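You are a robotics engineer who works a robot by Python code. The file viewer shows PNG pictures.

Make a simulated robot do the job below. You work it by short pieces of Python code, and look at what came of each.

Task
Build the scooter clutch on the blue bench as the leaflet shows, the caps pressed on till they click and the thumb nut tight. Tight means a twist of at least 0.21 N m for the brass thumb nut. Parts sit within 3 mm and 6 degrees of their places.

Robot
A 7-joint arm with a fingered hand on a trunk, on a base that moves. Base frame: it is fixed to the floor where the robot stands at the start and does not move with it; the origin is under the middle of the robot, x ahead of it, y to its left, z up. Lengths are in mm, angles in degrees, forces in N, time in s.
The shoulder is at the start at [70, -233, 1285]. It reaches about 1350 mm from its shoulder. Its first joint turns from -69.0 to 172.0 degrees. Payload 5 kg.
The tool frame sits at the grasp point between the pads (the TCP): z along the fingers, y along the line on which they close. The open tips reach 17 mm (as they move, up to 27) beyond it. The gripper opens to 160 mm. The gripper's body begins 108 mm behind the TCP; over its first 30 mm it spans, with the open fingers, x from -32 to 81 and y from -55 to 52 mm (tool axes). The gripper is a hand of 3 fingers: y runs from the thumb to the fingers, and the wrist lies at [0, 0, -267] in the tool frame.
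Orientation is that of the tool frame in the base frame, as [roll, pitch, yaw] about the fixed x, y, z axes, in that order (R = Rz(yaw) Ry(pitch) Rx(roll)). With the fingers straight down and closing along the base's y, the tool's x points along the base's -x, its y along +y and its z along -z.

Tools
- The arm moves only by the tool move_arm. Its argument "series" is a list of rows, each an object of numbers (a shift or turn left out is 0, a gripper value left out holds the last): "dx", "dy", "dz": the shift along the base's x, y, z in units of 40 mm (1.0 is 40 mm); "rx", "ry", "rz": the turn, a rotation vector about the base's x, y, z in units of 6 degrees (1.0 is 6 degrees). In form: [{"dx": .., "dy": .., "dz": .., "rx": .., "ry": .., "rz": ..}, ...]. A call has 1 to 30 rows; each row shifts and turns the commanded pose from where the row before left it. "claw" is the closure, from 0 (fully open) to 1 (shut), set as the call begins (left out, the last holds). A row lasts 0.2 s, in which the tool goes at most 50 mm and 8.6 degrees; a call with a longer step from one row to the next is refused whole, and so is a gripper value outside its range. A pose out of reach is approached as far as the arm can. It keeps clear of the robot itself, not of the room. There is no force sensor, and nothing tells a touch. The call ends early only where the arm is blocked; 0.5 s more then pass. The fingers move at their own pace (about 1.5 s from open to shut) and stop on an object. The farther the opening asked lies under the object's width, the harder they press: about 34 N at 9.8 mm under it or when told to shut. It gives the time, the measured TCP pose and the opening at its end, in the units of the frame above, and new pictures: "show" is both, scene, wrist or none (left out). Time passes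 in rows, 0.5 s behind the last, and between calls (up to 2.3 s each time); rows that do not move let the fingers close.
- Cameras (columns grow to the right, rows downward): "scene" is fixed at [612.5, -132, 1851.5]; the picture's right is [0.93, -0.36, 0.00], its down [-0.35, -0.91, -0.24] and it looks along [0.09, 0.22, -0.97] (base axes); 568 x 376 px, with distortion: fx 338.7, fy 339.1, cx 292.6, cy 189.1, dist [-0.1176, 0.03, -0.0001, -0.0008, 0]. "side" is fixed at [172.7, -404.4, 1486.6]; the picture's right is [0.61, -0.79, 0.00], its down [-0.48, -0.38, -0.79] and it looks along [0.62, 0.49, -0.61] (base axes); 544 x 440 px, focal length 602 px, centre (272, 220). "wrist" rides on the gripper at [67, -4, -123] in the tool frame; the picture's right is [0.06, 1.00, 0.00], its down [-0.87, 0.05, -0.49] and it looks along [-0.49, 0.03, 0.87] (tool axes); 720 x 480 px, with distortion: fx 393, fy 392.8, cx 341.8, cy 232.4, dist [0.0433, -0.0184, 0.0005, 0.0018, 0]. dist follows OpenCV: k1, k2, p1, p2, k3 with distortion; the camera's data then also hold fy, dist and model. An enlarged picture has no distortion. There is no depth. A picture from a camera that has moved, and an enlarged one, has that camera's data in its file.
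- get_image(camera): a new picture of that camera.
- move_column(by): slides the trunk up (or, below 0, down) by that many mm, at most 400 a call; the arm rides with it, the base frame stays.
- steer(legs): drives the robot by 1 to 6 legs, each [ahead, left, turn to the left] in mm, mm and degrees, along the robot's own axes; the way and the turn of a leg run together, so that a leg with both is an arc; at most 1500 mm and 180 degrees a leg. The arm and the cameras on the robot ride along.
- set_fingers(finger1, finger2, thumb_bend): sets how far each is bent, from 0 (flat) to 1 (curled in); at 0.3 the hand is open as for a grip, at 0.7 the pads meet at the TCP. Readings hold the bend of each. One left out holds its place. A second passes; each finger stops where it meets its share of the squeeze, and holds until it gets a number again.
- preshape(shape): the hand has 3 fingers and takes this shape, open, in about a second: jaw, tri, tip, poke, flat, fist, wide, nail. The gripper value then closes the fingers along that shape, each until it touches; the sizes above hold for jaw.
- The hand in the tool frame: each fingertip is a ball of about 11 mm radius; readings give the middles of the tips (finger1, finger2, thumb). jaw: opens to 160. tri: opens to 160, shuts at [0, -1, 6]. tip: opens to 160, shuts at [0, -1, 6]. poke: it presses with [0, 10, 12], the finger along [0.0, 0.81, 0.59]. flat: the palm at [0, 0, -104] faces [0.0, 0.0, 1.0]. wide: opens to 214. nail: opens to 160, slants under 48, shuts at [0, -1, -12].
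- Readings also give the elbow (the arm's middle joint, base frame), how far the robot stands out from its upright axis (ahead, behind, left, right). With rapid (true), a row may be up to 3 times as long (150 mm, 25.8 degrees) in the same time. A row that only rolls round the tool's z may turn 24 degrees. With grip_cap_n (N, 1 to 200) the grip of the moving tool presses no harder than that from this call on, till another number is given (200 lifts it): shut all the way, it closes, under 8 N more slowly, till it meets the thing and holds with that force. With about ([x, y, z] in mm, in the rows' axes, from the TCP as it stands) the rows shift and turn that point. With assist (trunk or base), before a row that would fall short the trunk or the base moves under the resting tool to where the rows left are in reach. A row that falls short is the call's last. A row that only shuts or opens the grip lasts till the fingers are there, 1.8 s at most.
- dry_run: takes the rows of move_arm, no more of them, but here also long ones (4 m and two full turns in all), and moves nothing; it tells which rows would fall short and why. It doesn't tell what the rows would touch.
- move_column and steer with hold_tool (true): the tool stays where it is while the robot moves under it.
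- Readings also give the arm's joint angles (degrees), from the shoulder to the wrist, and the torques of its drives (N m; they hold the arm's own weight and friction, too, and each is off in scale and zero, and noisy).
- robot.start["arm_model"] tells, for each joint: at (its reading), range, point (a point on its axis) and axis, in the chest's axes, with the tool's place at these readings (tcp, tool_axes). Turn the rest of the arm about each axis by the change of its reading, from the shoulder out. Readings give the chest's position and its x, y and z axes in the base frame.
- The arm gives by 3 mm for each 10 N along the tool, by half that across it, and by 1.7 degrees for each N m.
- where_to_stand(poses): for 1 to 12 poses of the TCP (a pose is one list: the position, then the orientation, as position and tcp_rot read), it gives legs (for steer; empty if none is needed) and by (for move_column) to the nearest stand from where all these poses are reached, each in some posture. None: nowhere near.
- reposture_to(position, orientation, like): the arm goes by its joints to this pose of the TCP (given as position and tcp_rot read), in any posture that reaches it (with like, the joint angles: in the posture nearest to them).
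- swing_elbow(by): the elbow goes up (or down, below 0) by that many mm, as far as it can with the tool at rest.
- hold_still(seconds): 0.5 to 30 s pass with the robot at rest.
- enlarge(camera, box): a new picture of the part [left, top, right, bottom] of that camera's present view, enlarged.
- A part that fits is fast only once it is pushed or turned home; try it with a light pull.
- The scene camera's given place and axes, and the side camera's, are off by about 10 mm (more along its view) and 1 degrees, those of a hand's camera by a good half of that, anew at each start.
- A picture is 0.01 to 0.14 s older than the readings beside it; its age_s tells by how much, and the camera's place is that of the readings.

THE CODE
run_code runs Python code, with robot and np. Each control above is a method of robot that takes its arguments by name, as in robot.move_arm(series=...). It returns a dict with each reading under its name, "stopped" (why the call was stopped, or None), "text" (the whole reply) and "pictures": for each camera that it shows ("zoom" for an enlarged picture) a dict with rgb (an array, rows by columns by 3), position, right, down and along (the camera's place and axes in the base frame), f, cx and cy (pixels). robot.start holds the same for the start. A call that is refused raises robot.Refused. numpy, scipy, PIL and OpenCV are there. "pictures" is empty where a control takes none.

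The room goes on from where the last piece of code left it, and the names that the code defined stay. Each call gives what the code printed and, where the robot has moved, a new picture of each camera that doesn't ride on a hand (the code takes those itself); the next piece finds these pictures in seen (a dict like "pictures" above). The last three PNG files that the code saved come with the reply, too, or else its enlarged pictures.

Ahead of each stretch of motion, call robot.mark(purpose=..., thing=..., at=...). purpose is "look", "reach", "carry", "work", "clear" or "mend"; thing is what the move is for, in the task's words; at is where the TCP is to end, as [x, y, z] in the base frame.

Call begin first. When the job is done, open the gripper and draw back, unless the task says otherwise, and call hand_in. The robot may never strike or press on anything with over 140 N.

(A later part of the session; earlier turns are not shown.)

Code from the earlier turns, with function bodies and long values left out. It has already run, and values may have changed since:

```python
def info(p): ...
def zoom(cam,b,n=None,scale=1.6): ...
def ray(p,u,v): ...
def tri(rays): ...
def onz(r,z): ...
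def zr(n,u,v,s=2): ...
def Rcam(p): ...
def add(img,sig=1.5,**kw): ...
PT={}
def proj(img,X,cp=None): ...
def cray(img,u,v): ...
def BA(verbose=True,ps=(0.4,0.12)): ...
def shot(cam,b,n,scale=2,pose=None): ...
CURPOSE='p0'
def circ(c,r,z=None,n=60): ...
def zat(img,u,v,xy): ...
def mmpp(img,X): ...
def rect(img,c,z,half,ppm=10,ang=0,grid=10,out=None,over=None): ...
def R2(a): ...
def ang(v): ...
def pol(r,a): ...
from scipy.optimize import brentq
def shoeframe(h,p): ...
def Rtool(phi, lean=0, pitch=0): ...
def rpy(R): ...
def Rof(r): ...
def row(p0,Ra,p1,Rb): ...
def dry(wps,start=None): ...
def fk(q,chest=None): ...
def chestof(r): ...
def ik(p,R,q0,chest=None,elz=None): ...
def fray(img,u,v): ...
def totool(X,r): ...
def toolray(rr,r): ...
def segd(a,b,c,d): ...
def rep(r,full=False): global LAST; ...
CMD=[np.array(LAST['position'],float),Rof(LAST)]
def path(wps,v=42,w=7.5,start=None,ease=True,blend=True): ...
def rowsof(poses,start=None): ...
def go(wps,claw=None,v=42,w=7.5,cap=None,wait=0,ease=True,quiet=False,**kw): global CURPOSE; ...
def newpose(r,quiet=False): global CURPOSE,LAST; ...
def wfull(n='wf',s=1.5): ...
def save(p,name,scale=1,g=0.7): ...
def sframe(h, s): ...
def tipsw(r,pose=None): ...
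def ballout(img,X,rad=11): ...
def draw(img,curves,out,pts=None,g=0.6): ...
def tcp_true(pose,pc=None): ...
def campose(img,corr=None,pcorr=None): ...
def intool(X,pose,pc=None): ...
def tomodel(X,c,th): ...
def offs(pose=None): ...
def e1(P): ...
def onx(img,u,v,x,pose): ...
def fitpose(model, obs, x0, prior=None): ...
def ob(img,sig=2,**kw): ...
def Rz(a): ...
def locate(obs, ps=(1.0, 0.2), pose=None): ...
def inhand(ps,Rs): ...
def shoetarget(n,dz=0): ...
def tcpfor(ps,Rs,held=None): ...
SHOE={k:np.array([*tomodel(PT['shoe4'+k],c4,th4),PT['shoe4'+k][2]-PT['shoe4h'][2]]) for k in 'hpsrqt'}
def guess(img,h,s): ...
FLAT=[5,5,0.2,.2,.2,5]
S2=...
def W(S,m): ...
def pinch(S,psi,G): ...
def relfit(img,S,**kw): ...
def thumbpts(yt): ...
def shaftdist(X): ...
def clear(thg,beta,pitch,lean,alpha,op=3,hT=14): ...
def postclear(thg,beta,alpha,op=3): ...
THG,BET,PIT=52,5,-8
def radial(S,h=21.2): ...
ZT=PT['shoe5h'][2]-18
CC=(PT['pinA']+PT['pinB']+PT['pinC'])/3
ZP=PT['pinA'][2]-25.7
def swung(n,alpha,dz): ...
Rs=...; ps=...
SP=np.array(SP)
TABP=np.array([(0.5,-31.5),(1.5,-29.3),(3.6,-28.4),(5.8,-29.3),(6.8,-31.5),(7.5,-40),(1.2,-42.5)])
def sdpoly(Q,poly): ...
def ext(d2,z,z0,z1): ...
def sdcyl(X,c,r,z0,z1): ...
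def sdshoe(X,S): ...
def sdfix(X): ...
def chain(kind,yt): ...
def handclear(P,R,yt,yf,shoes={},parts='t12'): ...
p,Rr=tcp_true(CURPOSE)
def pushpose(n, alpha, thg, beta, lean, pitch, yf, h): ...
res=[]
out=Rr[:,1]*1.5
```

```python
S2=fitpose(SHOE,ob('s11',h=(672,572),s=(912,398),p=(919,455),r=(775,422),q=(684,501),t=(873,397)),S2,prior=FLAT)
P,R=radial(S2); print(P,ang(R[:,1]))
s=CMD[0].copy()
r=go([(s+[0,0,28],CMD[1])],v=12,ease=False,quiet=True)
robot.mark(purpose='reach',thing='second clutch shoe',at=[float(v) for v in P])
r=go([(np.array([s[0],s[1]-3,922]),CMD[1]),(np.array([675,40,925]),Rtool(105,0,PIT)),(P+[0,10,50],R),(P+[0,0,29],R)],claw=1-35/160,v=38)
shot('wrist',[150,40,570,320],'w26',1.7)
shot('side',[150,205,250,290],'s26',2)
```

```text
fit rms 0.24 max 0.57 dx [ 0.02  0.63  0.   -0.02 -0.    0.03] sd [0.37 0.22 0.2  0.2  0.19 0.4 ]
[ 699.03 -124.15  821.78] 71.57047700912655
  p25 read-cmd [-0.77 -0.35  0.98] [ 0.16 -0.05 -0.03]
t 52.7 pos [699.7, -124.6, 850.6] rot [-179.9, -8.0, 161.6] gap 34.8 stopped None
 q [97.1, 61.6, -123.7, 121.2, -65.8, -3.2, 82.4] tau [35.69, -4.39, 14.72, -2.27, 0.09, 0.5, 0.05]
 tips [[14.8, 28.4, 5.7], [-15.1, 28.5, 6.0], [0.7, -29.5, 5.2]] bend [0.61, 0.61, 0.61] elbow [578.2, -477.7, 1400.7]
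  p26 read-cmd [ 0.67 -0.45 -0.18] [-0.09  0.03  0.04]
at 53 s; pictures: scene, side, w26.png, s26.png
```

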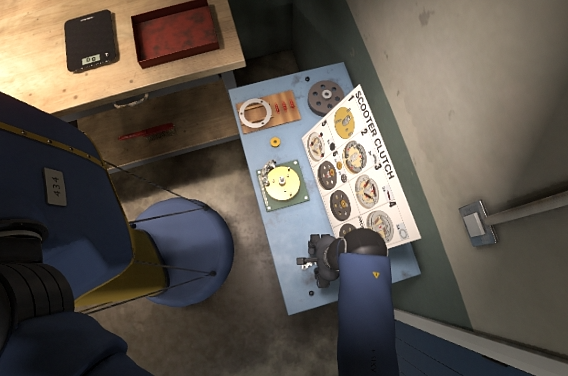

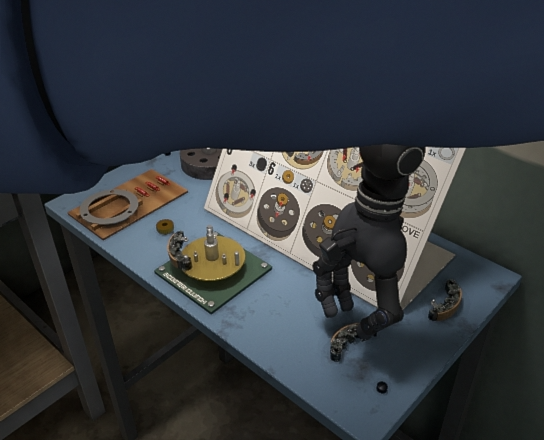

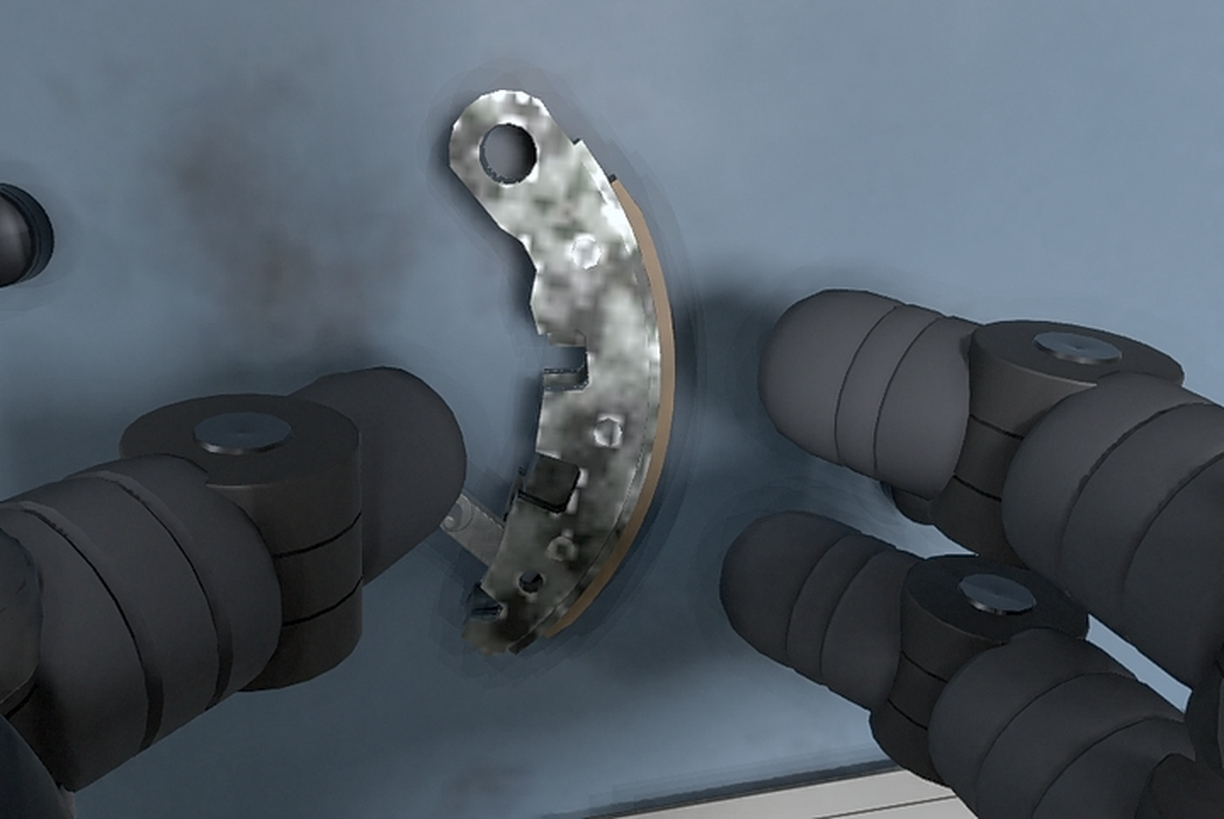

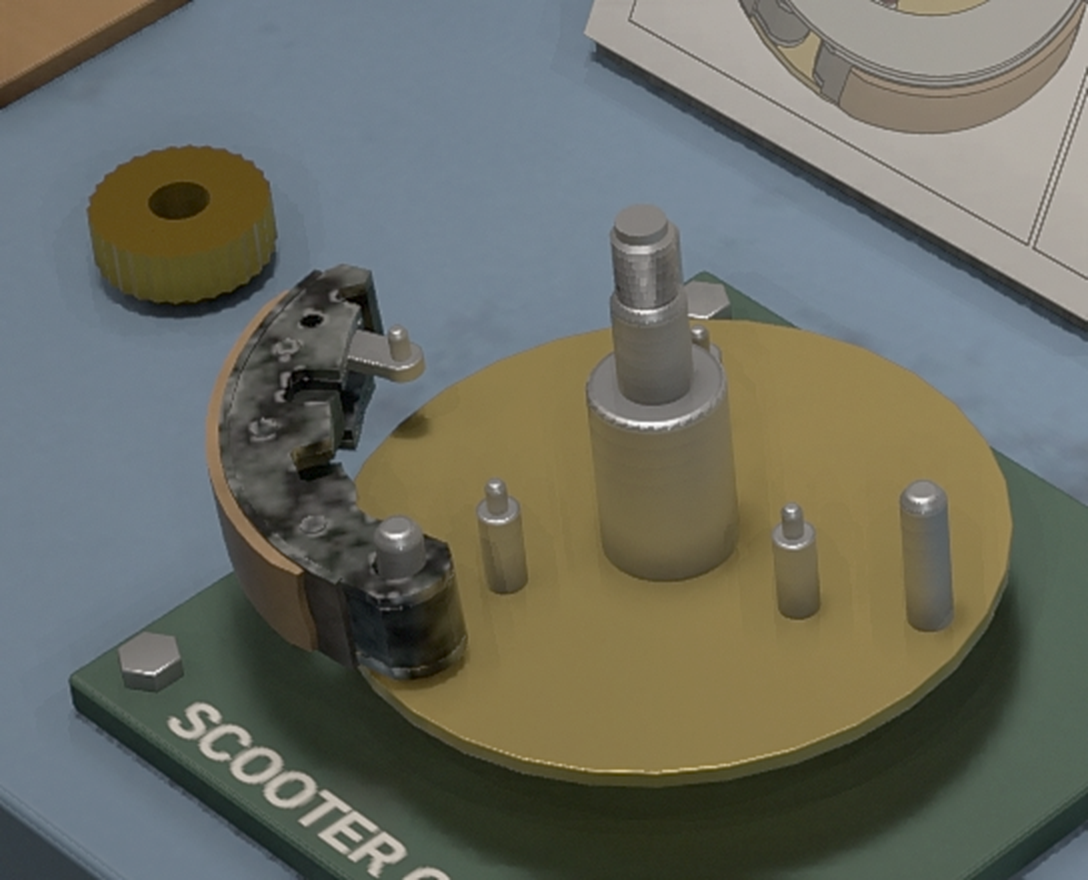

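```python
S2w=fitpose(SHOE,ob('w26',h=(508,153),s=(529,581),r=(607,431),q=(585,251),t=(561,547),p=(452,521)),S2,prior=[5,5,1,.2,.2,5])
P,R=radial(S2w); e=offs()[0]; print(P,e)
P=P-e*[.5,.5,0]-R[:,0]*0.8*[1,1,0]
r=go([(P+[0,0,0.2],R)],v=11,quiet=True)
r=go([],claw=1.0,wait=1,cap=25)
if 13<r['finger_gap']<19:
    robot.mark(purpose='carry',thing='second clutch shoe',at=[747.5,137,855])
    r=go([(CMD[0]+[0,0,25],CMD[1])],v=10)
shot('wrist',[150,40,570,320],'w27',1.7)
```

```text
fit rms 0.49 max 1.73 dx [ 0.54 -0.86 -0.41 -0.01  0.01 -0.05] sd [0.27 0.15 0.65 0.2  0.2  0.29]
[ 699.61 -125.03  821.78] [ 0.67 -0.45 -0.18]
  p27 read-cmd [-0.92  0.56 -1.48] [-0.19  0.06  0.1 ]
t 55.3 pos [698.8, -124.7, 820.2] rot [-179.9, -8.0, 161.6] gap 15.7 stopped None
 q [94.1, 60.8, -123.9, 119.3, -63.7, -5.0, 81.2] tau [35.5, -2.99, 14.66, -2.57, 0.13, 0.52, 0.02]
 tips [[15.4, 19.1, 6.1], [-15.5, 17.6, 6.0], [-0.3, -18.2, 3.5]] bend [0.66, 0.66, 0.67] elbow [581.9, -475.1, 1385.5]
  p28 read-cmd [-1.22  0.36 -1.78] [-0.09  0.03  0.09]
t 56.7 pos [700.1, -124.7, 847.0] rot [-179.9, -7.9, 161.6] gap 14.7 stopped None
 q [96.1, 61.6, -123.3, 120.7, -65.5, -3.8, 82.0] tau [35.25, -4.22, 15.05, -2.18, -0.01, 0.68, 0.0]
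 tips [[15.4, 19.1, 6.1], [-15.5, 17.6, 6.0], [0.1, -16.5, 3.8]] bend [0.66, 0.67, 0.67] elbow [576.9, -477.7, 1396.4]
  p29 read-cmd [0.08 0.36 0.02] [-0.13 -0.06  0.09]
at 57 s; pictures: scene, side, w27.png
```

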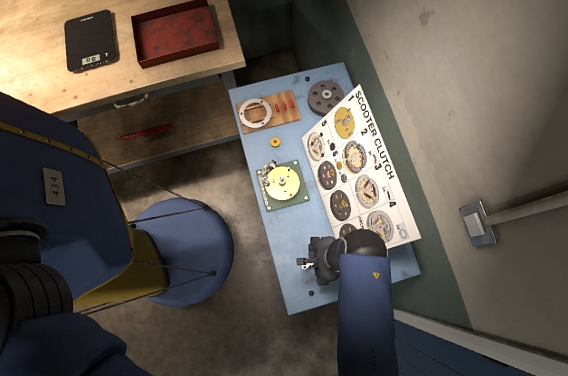

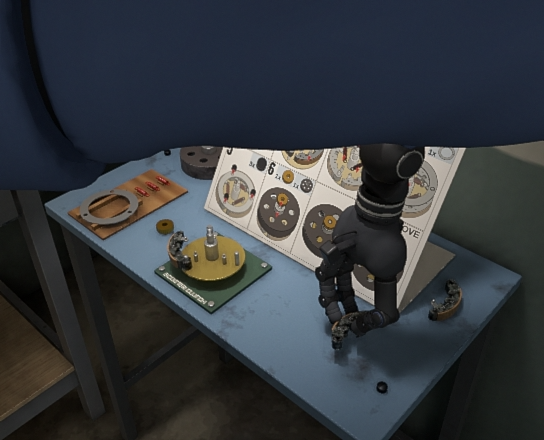

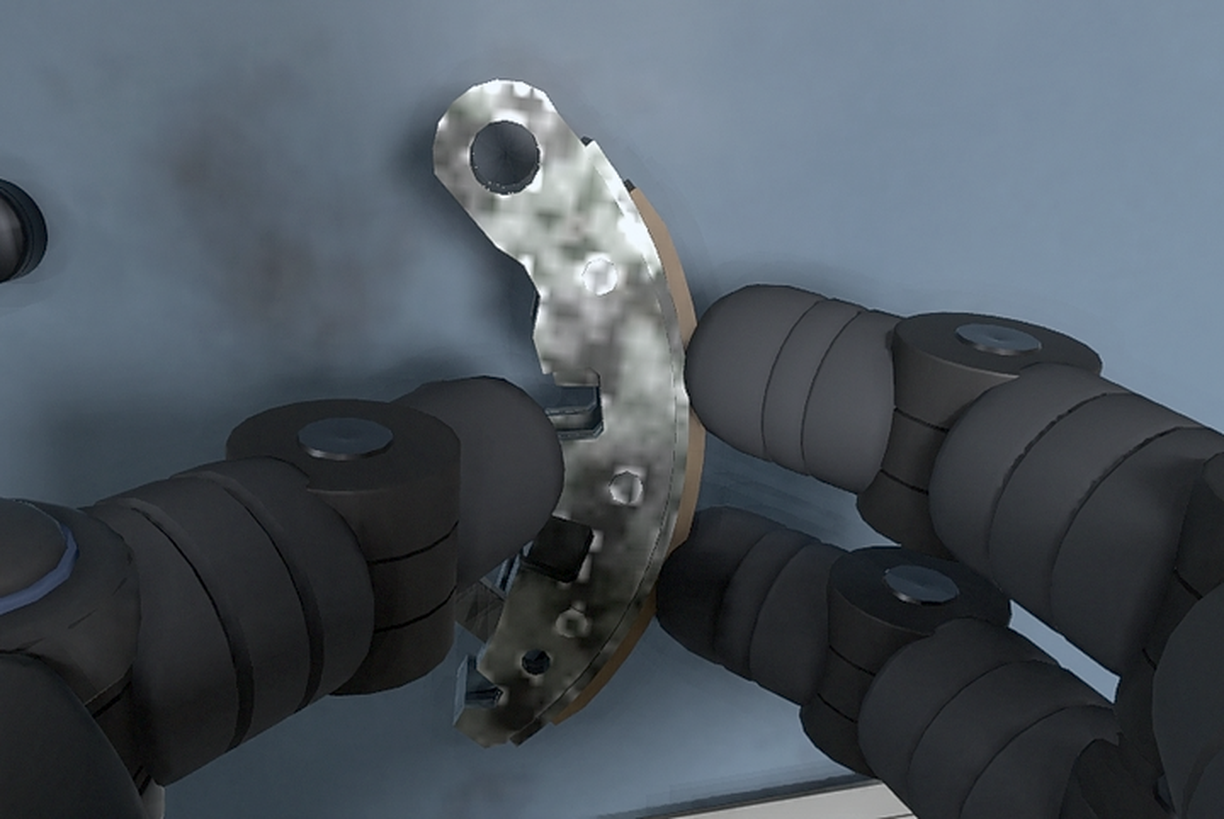

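```python
ps,Rs=fitpose(SHOE,ob('w27',h=(505,157),s=(536,661),r=(626,487),q=(599,276),t=(571,623)),(S2w[0]+[0,0,26],S2w[1]),prior=[5,5,1.5,1,1,5])
HELD=inhand(ps,Rs); print(rpy(Rs),'hole in tool',HELD[0]+HELD[1]@SHOE['h'])
SA=swung('A',25,0)
P,R=tcpfor(*swung('C',21,0)); R=Rtool(ang(R[:,1]),0,PIT); print(P,ang(R[:,1]),handclear(P,R,-22,22,{'A':SA}))
P=P+[0,0,31]; s=CMD[0].copy()
wp=[(np.array([s[0]+2,s[1]+45,905]),Rtool(62,0,PIT)),(np.array([728,40,926]),Rtool(36,0,PIT)),(np.array([P[0],P[1]-12,926]),R),(P+[0,0,20],R),(P,R)]
d=dry(wp+[(P-[0,0,31],R)])
if 'every row' in d['text']:
    r=go(wp,v=32)
    shot('wrist',[100,0,580,320],'w30',1.7)
    shot('side',[185,195,295,290],'s30',2)
```

```text
fit rms 0.24 max 0.55 dx [ 0.95  0.21 -0.16 -0.01  0.07  0.34] sd [0.26 0.12 0.88 0.92 0.84 0.25]
[  0.08   0.04 118.86] hole in tool [ 36.07 -16.09   8.11]
[747.15 134.28 855.47] 16.85954410150108 {'t': {'shaft': 1.8, 'plate': 3.0, 'post': 8.7}, '1': {}, '2': {}}
every row is in reach
fingertips at the last pose, as now bent (base frame): [[761.0, 155.0, 852.0], [769.0, 126.0, 847.0], [731.0, 130.0, 851.0]]
t 59.8 pos [748.0, 135.0, 886.7] rot [179.9, -8.1, 106.9] gap 14.7 stopped None
 q [92.4, 39.3, -112.3, 118.9, -63.4, -5.6, 157.7] tau [47.0, -0.72, 17.01, -2.71, 0.72, 0.3, -0.01]
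 tips [[15.4, 19.1, 6.1], [-15.5, 17.6, 6.0], [0.1, -16.5, 3.8]] bend [0.66, 0.67, 0.67] elbow [719.7, -309.1, 1389.7]
  p30 read-cmd [0.85 0.72 0.23] [ 0.12 -0.07  0.03]
at 60 s; pictures: scene, side, w30.png, s30.png
```

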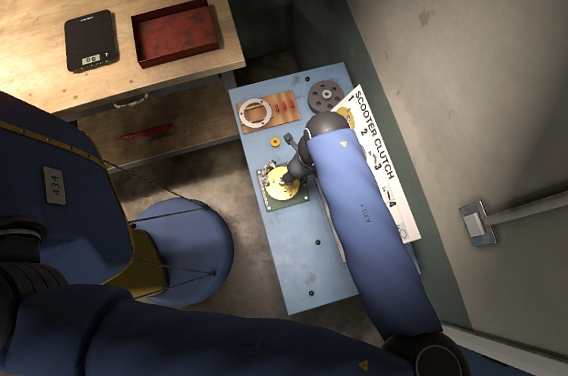

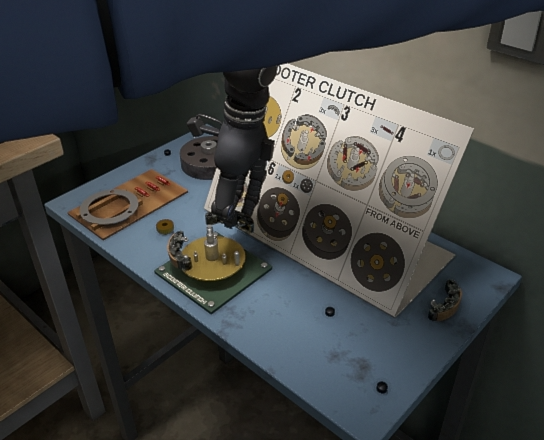

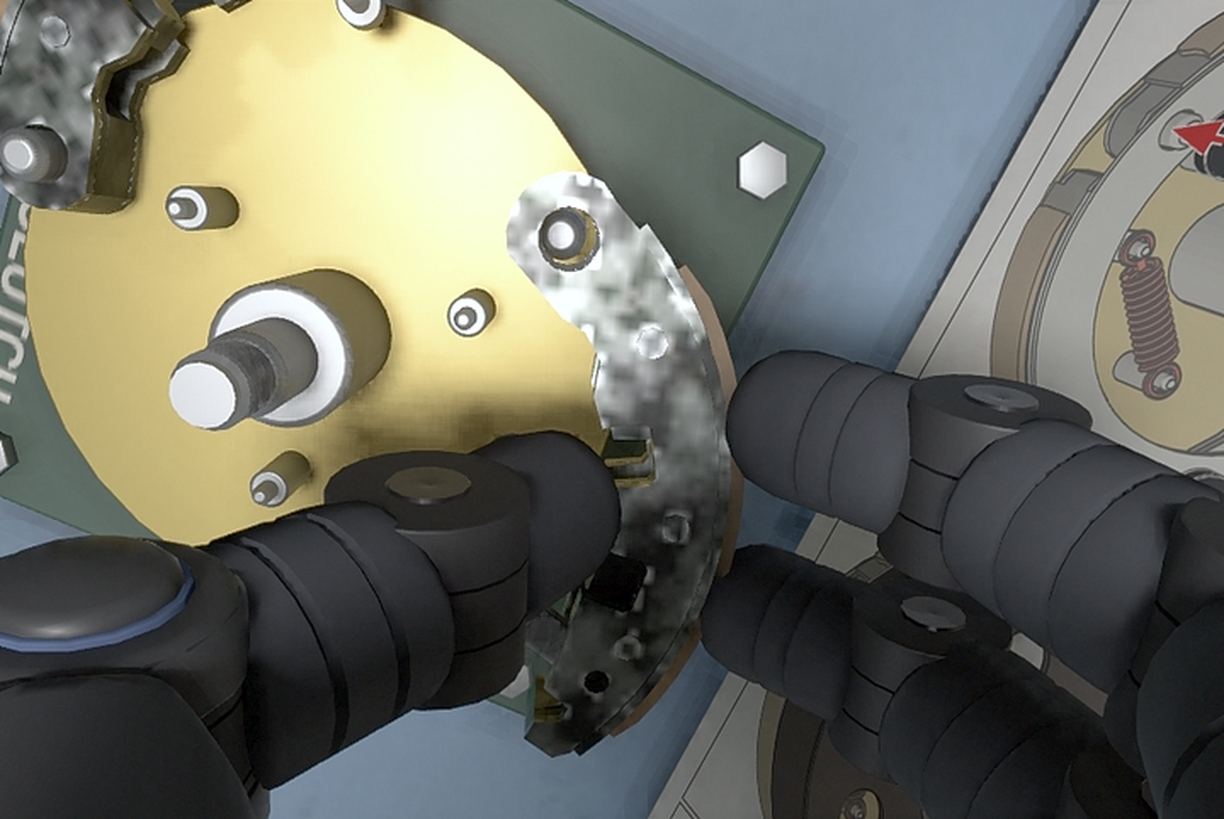

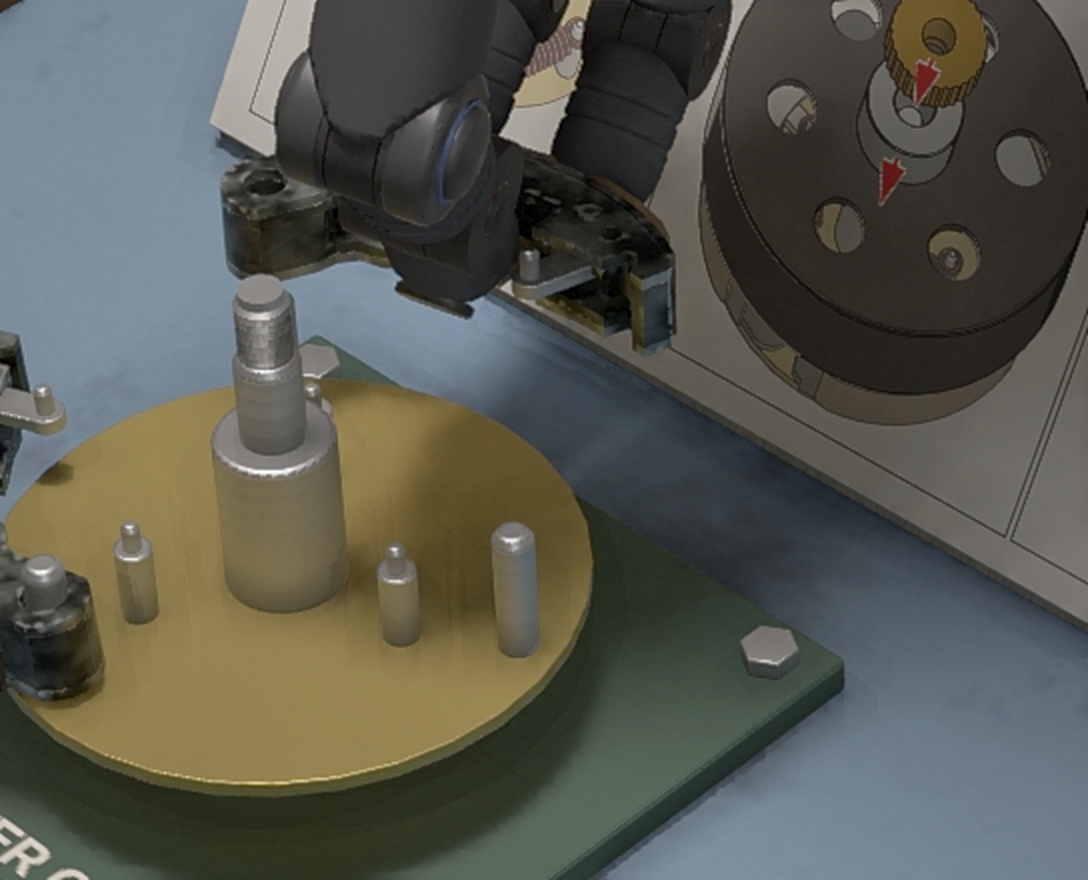

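```python
add('w30',pinC=(561,235),pinA=(16,153),postC=(463,320),postA=(175,208),shaft=(202,397),postB=(259,493),boltNE=(763,170))
add('s30',shaft=(260,293),pinB=(512,532),postA=(130,527),postB=(395,549),pinA=(42,566),boltSE=(769,647))
BA(verbose=['shaft','pin'],ps=(0.8,0.15)); print('true-cmd',offs())
CC=(PT['pinA']+PT['pinB']+PT['pinC'])/3; ZP=PT['pinA'][2]-25.7
p,Rr=tcp_true(CURPOSE)
ps,Rs=fitpose(SHOE,ob('w30',sig=1.5,h=(569,238),s=(595,681),r=(675,528),q=(651,342),t=(627,647))+ob('s30',sig=2,h=(265,183),s=(611,233),p=(528,254),t=(588,210)),(p+Rr@HELD[0],Rr@HELD[1]),prior=[5,5,3,3,3,5])
HELD=inhand(ps,Rs); top=ps+Rs@SHOE['h']; bot=ps+Rs@(SHOE['h']-[0,0,18]); print(rpy(Rs),'top',top-PT['pinC'],'bot',bot-PT['pinC'])
```

```text
side [-5.76  1.41 -3.3  -0.3  -0.21  0.62] +- [1.93 1.64 2.22 0.08 0.12 0.09]
scene [-2.35  2.86  7.07  0.49  0.46 -0.26] +- [2.7  2.32 2.43 0.13 0.15 0.13]
wrist [-6.89  7.66 -4.46  0.05  0.61 -0.37] +- [0.47 0.58 1.1  0.1  0.11 0.13]
p0 [-0.25  0.48 -0.16  0.03  0.12 -0.03]
p1 [-0.79 -0.57 -0.36  0.    0.03  0.03]
p14 [-0.2  -1.14 -0.18 -0.03 -0.03 -0.  ]
p16 [-0.46  0.31 -0.16  0.    0.01  0.06]
p2 [-0.24  0.44  0.69 -0.02 -0.01  0.1 ]
p21 [ 0.05 -0.37  0.57  0.02 -0.09 -0.01]
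p30 [ 0.21 -0.41  0.23 -0.08  0.    0.07]
p4 [ 0.74 -0.17 -0.24 -0.06  0.03 -0.05]
p5 [ 1.03  1.83  0.09 -0.02 -0.    0.  ]
p7 [ 0.14 -0.03 -0.37  0.02  0.08 -0.08]
pinA [643.07 146.93 859.92] [0.36 0.39 1.17]
pinB [697.6   88.4  859.99] [0.35 0.36 1.17]
pinC [721.09 165.02 859.94] [0.41 0.41 1.18]
shaft [687.33 133.43 897.52] [0.35 0.36 1.17]
true-cmd (array([1.06, 0.31, 0.46]), array([ 0.04, -0.06,  0.1 ]))
fit rms 0.31 max 0.78 dx [ 0.69  0.92  0.38 -0.09  0.19  0.12] sd [0.11 0.17 0.84 0.68 1.24 0.21]
[ 0.17 -0.   64.33] top [ 1.58  1.08 24.21] bot [1.53 1.11 6.21]
at 60 s; pictures: none, as the robot has not moved
```

```python
s=CMD[0].copy(); c=np.array([-1.5,-1.1,0])
r=go([(s+c+[0,0,-2],CMD[1]),(s+c+[0,0,-13],CMD[1])],v=4)
shot('wrist',[100,0,580,320],'w31',1.7)
shot('side',[185,195,295,290],'s31',2)
```

```text
t 61.2 pos [745.6, 134.2, 874.0] rot [179.8, -8.2, 106.9] gap 14.7 stopped None
 q [91.9, 39.2, -113.3, 118.6, -62.3, -6.5, 157.2] tau [45.28, -0.7, 17.07, -2.52, 0.6, 0.5, 0.03]
 tips [[15.4, 19.1, 6.1], [-15.5, 17.6, 6.0], [0.1, -16.5, 3.8]] bend [0.66, 0.67, 0.67] elbow [715.6, -308.2, 1384.9]
  p31 read-cmd [-0.05  1.02  0.53] [ 0.25 -0.13  0.01]
at 61 s; pictures: scene, side, w31.png, s31.png
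```

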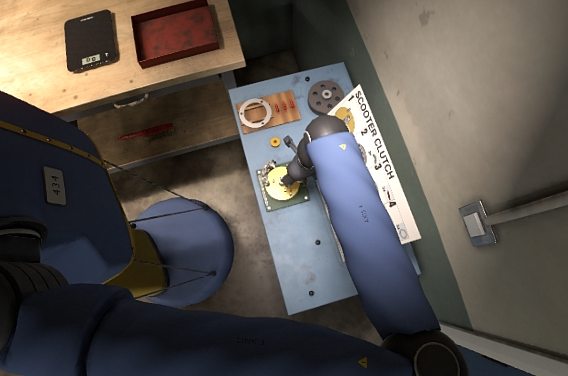

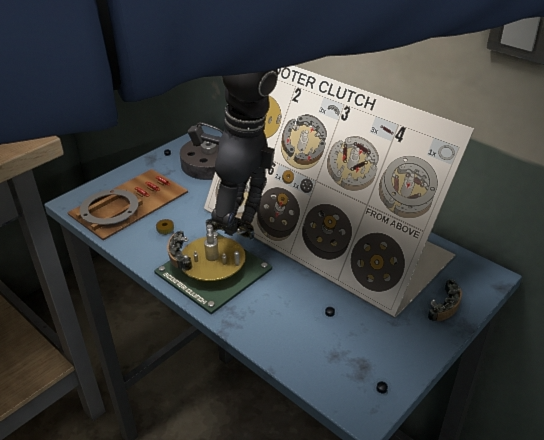

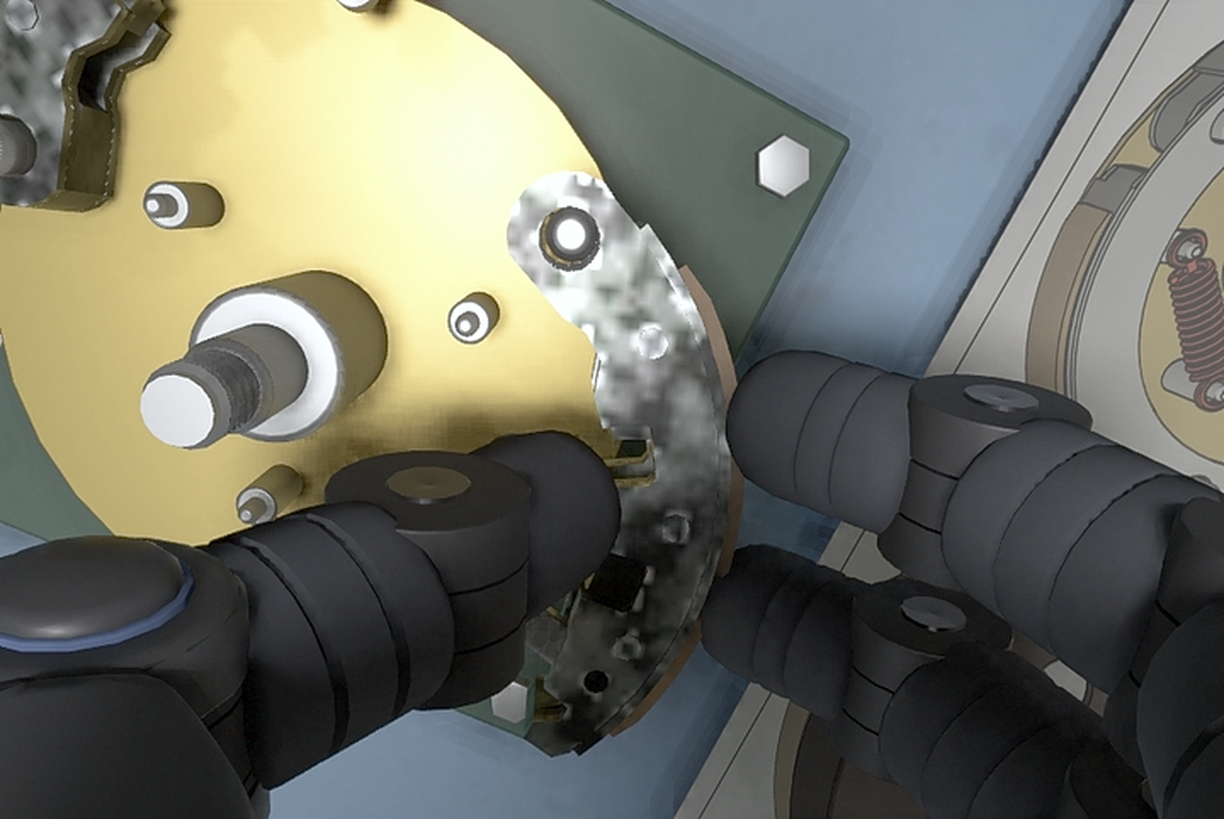

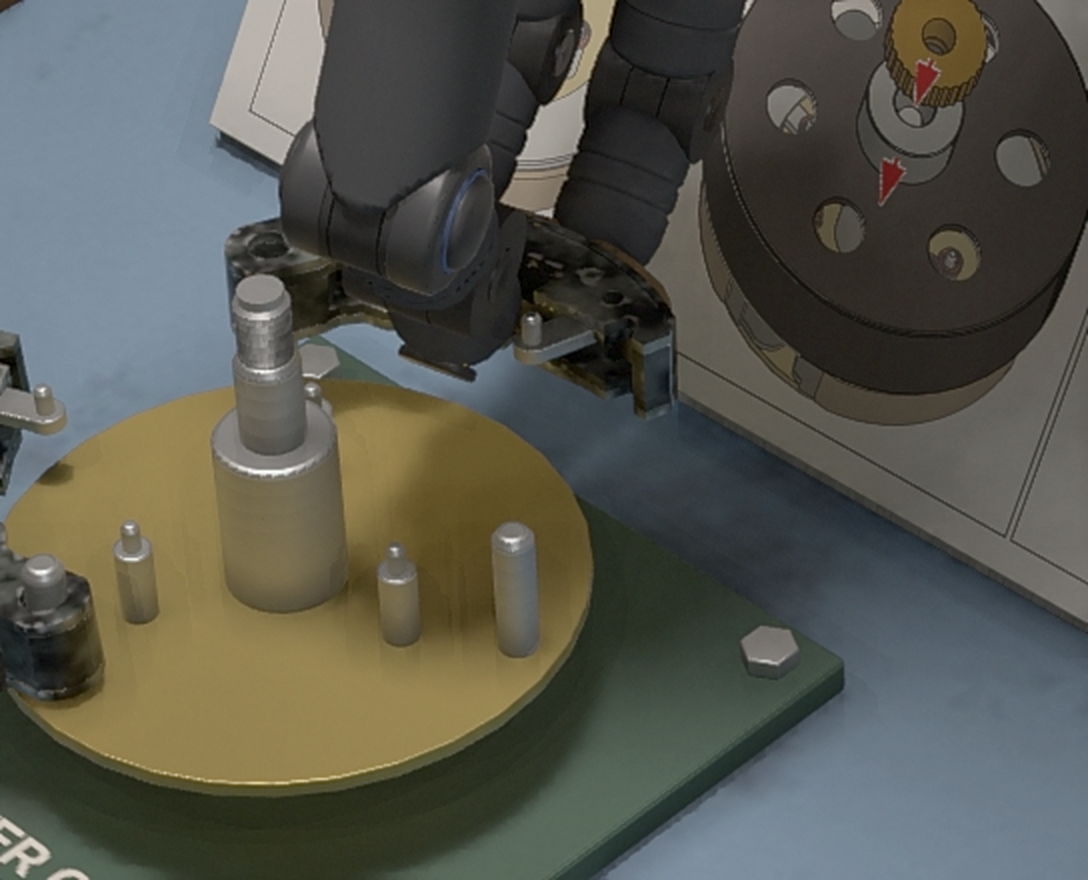

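```python
h=zat('s31',268,243,PT['pinC'])-18-ZP; print('bottom above plate',h)
r=go([(CMD[0]+[0,0,-(h-0.3)],CMD[1])],v=5)
shot('wrist',[100,0,580,320],'w32',1.7)
robot.mark(purpose='clear',thing='second clutch shoe',at=[float(CMD[0][0]),float(CMD[0][1]),925])
r=go([],claw=1-21.5/160,wait=1)
shot('wrist',[100,0,580,320],'w33',1.7)
shot('side',[185,195,295,290],'s33',2)
```

```text
bottom above plate 19.902041609724733
t 62.6 pos [745.7, 133.0, 853.7] rot [179.9, -8.2, 106.9] gap 14.8 stopped None
 q [90.2, 39.1, -113.6, 117.4, -61.4, -7.7, 156.0] tau [46.71, 0.46, 15.36, -2.49, 0.03, 0.15, -0.01]
 tips [[15.4, 19.1, 6.1], [-15.5, 17.6, 6.0], [0.1, -16.5, 3.8]] bend [0.66, 0.67, 0.67] elbow [716.1, -305.5, 1369.2]
  p32 read-cmd [ 0.05 -0.18 -0.17] [ 0.22 -0.04  0.03]
t 63.6 pos [747.1, 132.6, 853.1] rot [179.9, -8.1, 106.9] gap 18.8 stopped None
 q [90.1, 39.0, -113.6, 117.4, -61.5, -7.7, 156.0] tau [45.51, -0.86, 16.44, -2.37, 0.7, 0.34, 0.0]
 tips [[14.9, 21.9, 6.2], [-14.4, 21.4, 7.1], [0.2, -20.2, 4.9]] bend [0.64, 0.65, 0.66] elbow [715.4, -306.8, 1372.5]
  p33 read-cmd [ 1.45 -0.58 -0.77] [ 0.12 -0.07  0.03]
at 64 s; pictures: scene, side, w32.png, w33.png, s33.png
```

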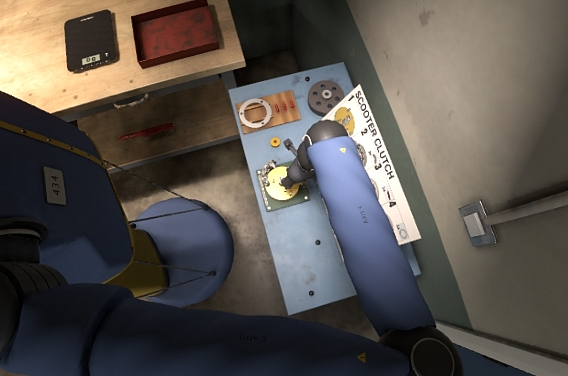

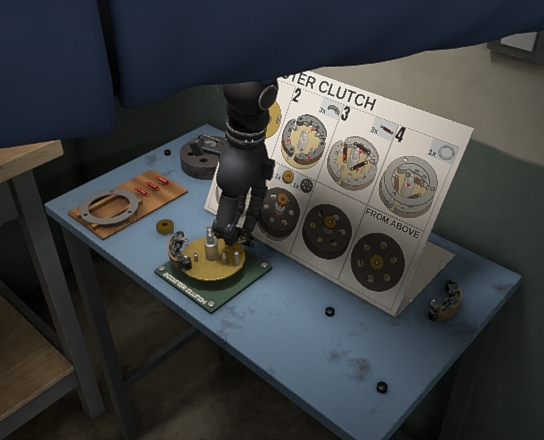

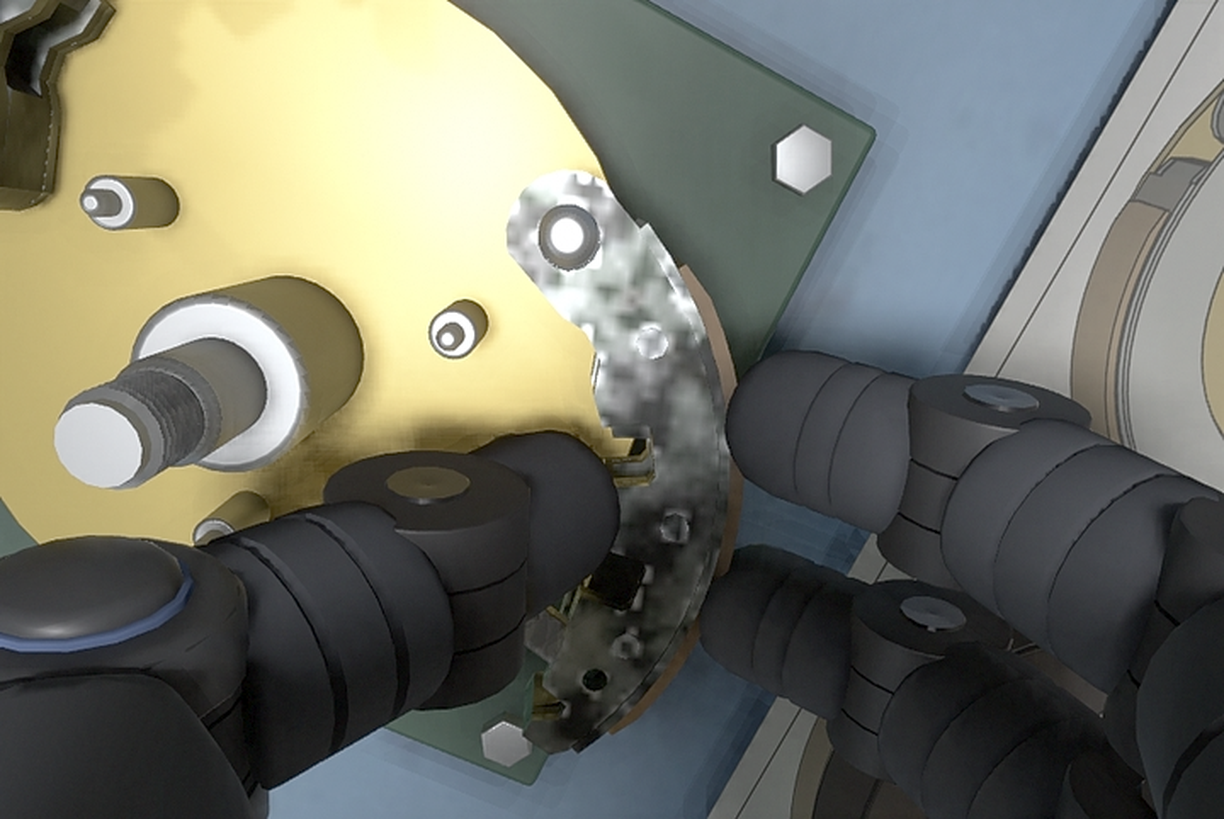

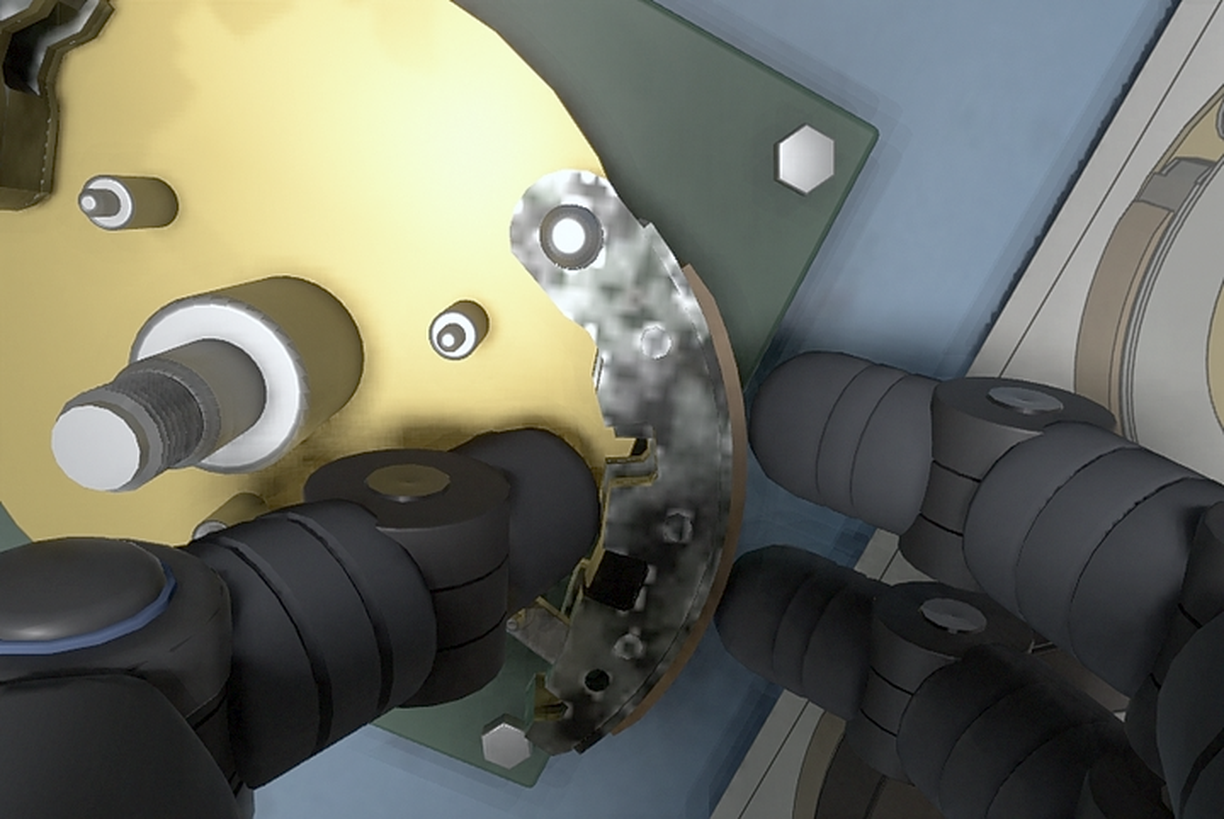

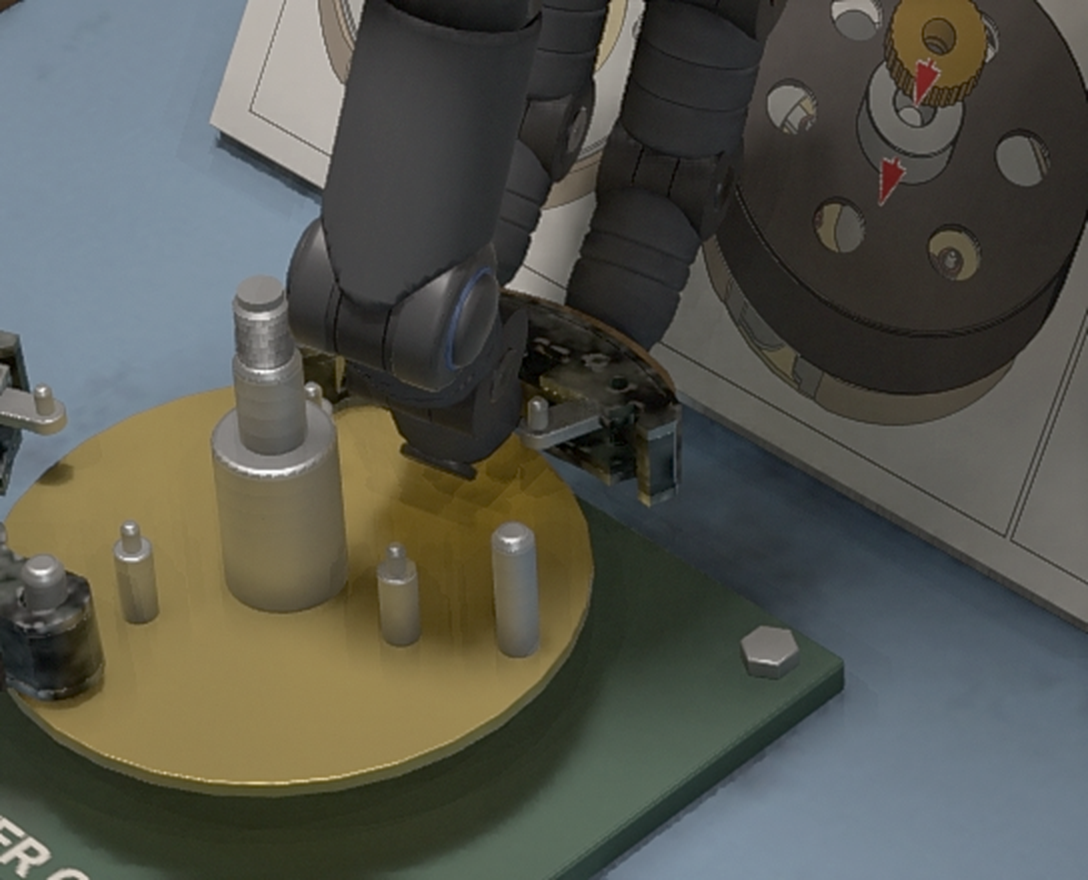

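```python
shot('side',[385,240,525,353],'s34',2)
```

```text
at 64 s; pictures: s34.png
```

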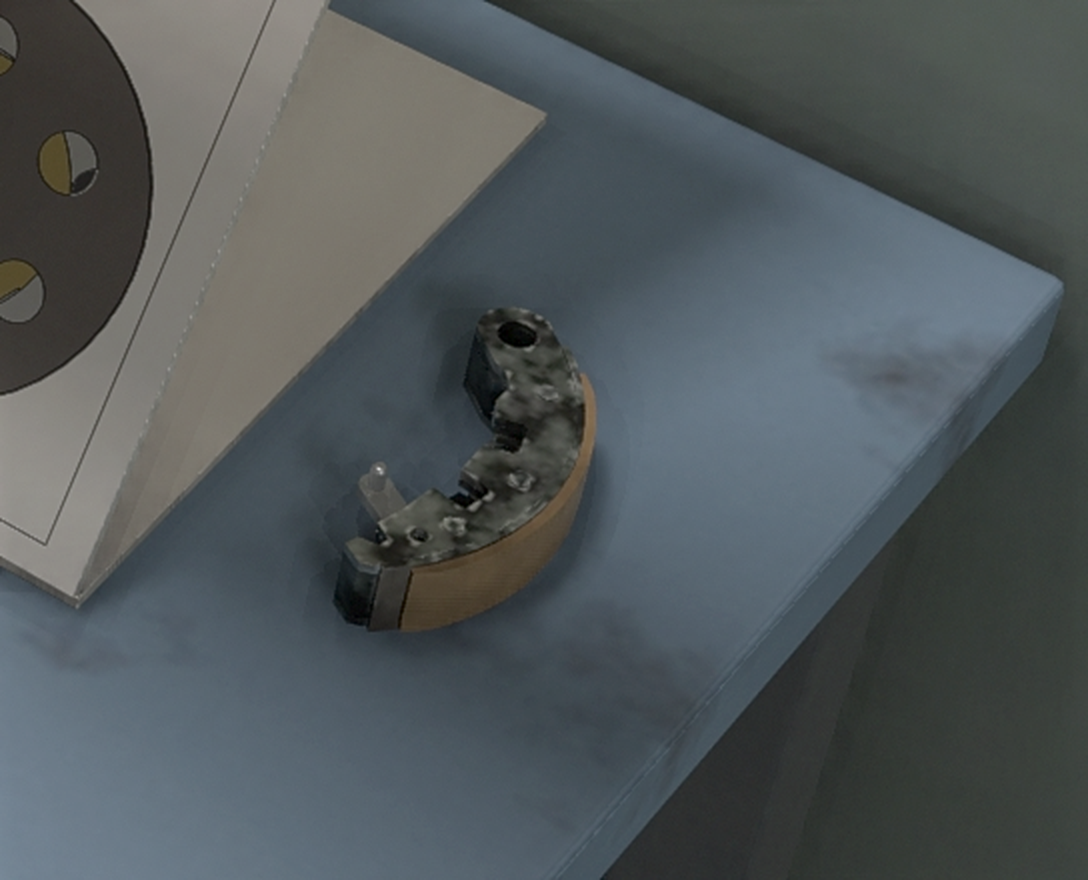

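```python
S3=fitpose(SHOE,ob('s34',h=(516,333),s=(419,535),p=(378,468),r=(520,481),q=(547,394),t=(454,525)),guess('s34',(516,333),(419,535)),prior=FLAT)
print(S3[0],ang(S3[1][:,0]),'foot',onz(cray('s34',545,120),ZT),onz(cray('s34',80,609),ZT),PT['leafS'],PT['leafTS'])
print('edge',onz(cray('s34',1063,283),ZT),onz(cray('s34',562,878),ZT))
th3=ang(S3[1][:,0])
Tc=W(S3,pol(22.5,-49)); pull=th3-47; R3=Rtool(th3-THG+BET)
P3=np.array([*Tc,0])-R3@np.array([0,-80,5.2]); P3[2]=ZT+13.2+5.2; print(Tc,P3,pull)
dv=np.array([*pol(4.7+33,pull-5),0]); S3b=(S3[0]+np.array([*pol(33,pull-5),0]),S3[1])
Pg,Rg=radial(S3b); print('com after',W(S3b,(29,-30)),'grip',Pg)
for dz in (0,15,29,60): print(dz,handclear(Pg+[0,0,dz],Rg,-27,26,{'3':S3b}))
s=CMD[0].copy()
wp1=[(np.array([s[0],s[1],884]),CMD[1]),(np.array([s[0]-8,s[1]-5,922]),CMD[1]),(np.array([715,0,925]),Rtool(90)),(np.array([700,-150,915]),Rtool(180))]
wp2=[(np.array([745,-265,890]),Rtool(250)),(np.array([P3[0]-25,P3[1],860]),R3),(P3+[0,0,30],R3)]
d=dry(wp1+wp2+[(P3,R3),(P3+dv,R3),(Pg,Rg)])
```

```text
fit rms 0.39 max 1.11 dx [-0.61 -0.15  0.    0.   -0.03 -0.11] sd [0.42 0.18 0.2  0.2  0.19 0.38]
[ 846.92 -168.29  818.58] -41.605898127380826 foot [ 968.3  -169.92  800.58] [ 777.58 -158.43  800.58] [ 775.63 -158.14  804.68] [ 925.48 -167.05 1065.98]
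edge [ 985.3  -279.03  800.58] [ 771.89 -261.77  800.58]
[ 846.69 -190.79] [ 848.63 -270.77  818.98] -88.60589812738083
com after [ 846.61 -242.92] grip [ 842.91 -248.99  821.78]
0 {'t': {'leaf': 10.7, 'shoe3': 2.7}, '1': {'shoe3': 6.3}, '2': {'shoe3': 6.5}}
15 {'t': {'leaf': 10.7, 'shoe3': 7.9}, '1': {'shoe3': 11.3}, '2': {'shoe3': 9.1}}
29 {'t': {'leaf': 10.7}, '1': {}, '2': {}}
60 {'t': {'leaf': 10.7}, '1': {}, '2': {}}
every row is in reach
fingertips at the last pose, as now bent (base frame): [[859.0, -271.0, 818.0], [830.0, -270.0, 812.0], [843.0, -229.0, 817.0]]
at 64 s; pictures: scene, side
```

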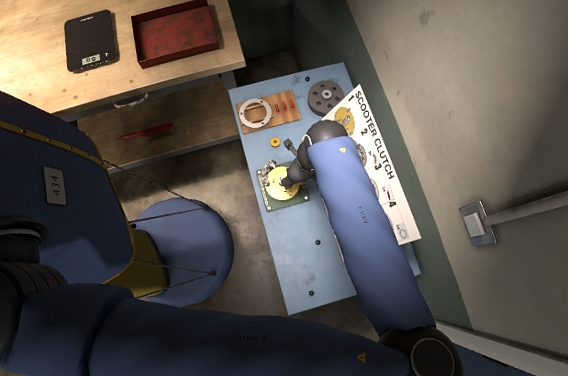

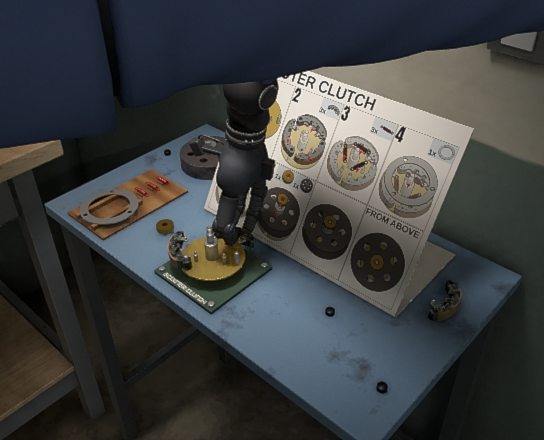

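```python
r=go(wp1[:1],v=12,ease=False,quiet=True)
robot.mark(purpose='reach',thing='third clutch shoe',at=[float(v) for v in P3])
r=go(wp1[1:],v=42,w=8.2,ease=False,quiet=True)
r=go(wp2,v=36,w=8.2,claw=1-137/160)
shot('wrist',[0,0,720,480],'w36',1.7)
shot('side',[385,200,525,353],'s36',2)
```

```text
p34 read-cmd [-0.75  0.02  0.3 ] [ 0.15 -0.16  0.01]
  p35 read-cmd [-0.7 -0.2  0. ] [ 0.3 -0.2  0.1]
t 72.7 pos [849.2, -270.7, 847.7] rot [-179.6, 0.2, 1.5] gap 136.2 stopped None
 q [98.9, 65.5, -124.0, 102.0, -63.8, -1.6, -138.8] tau [34.8, -4.49, 18.37, -5.9, 0.0, 0.19, -0.08]
 tips [[15.0, 79.1, 5.8], [-14.9, 78.5, 5.8], [-0.8, -81.3, 5.0]] bend [0.36, 0.36, 0.36] elbow [546.0, -502.4, 1401.0]
  p36 read-cmd [ 0.57  0.07 -1.28] [0.39 0.21 0.11]
at 73 s; pictures: scene, side, w36.png, s36.png
```

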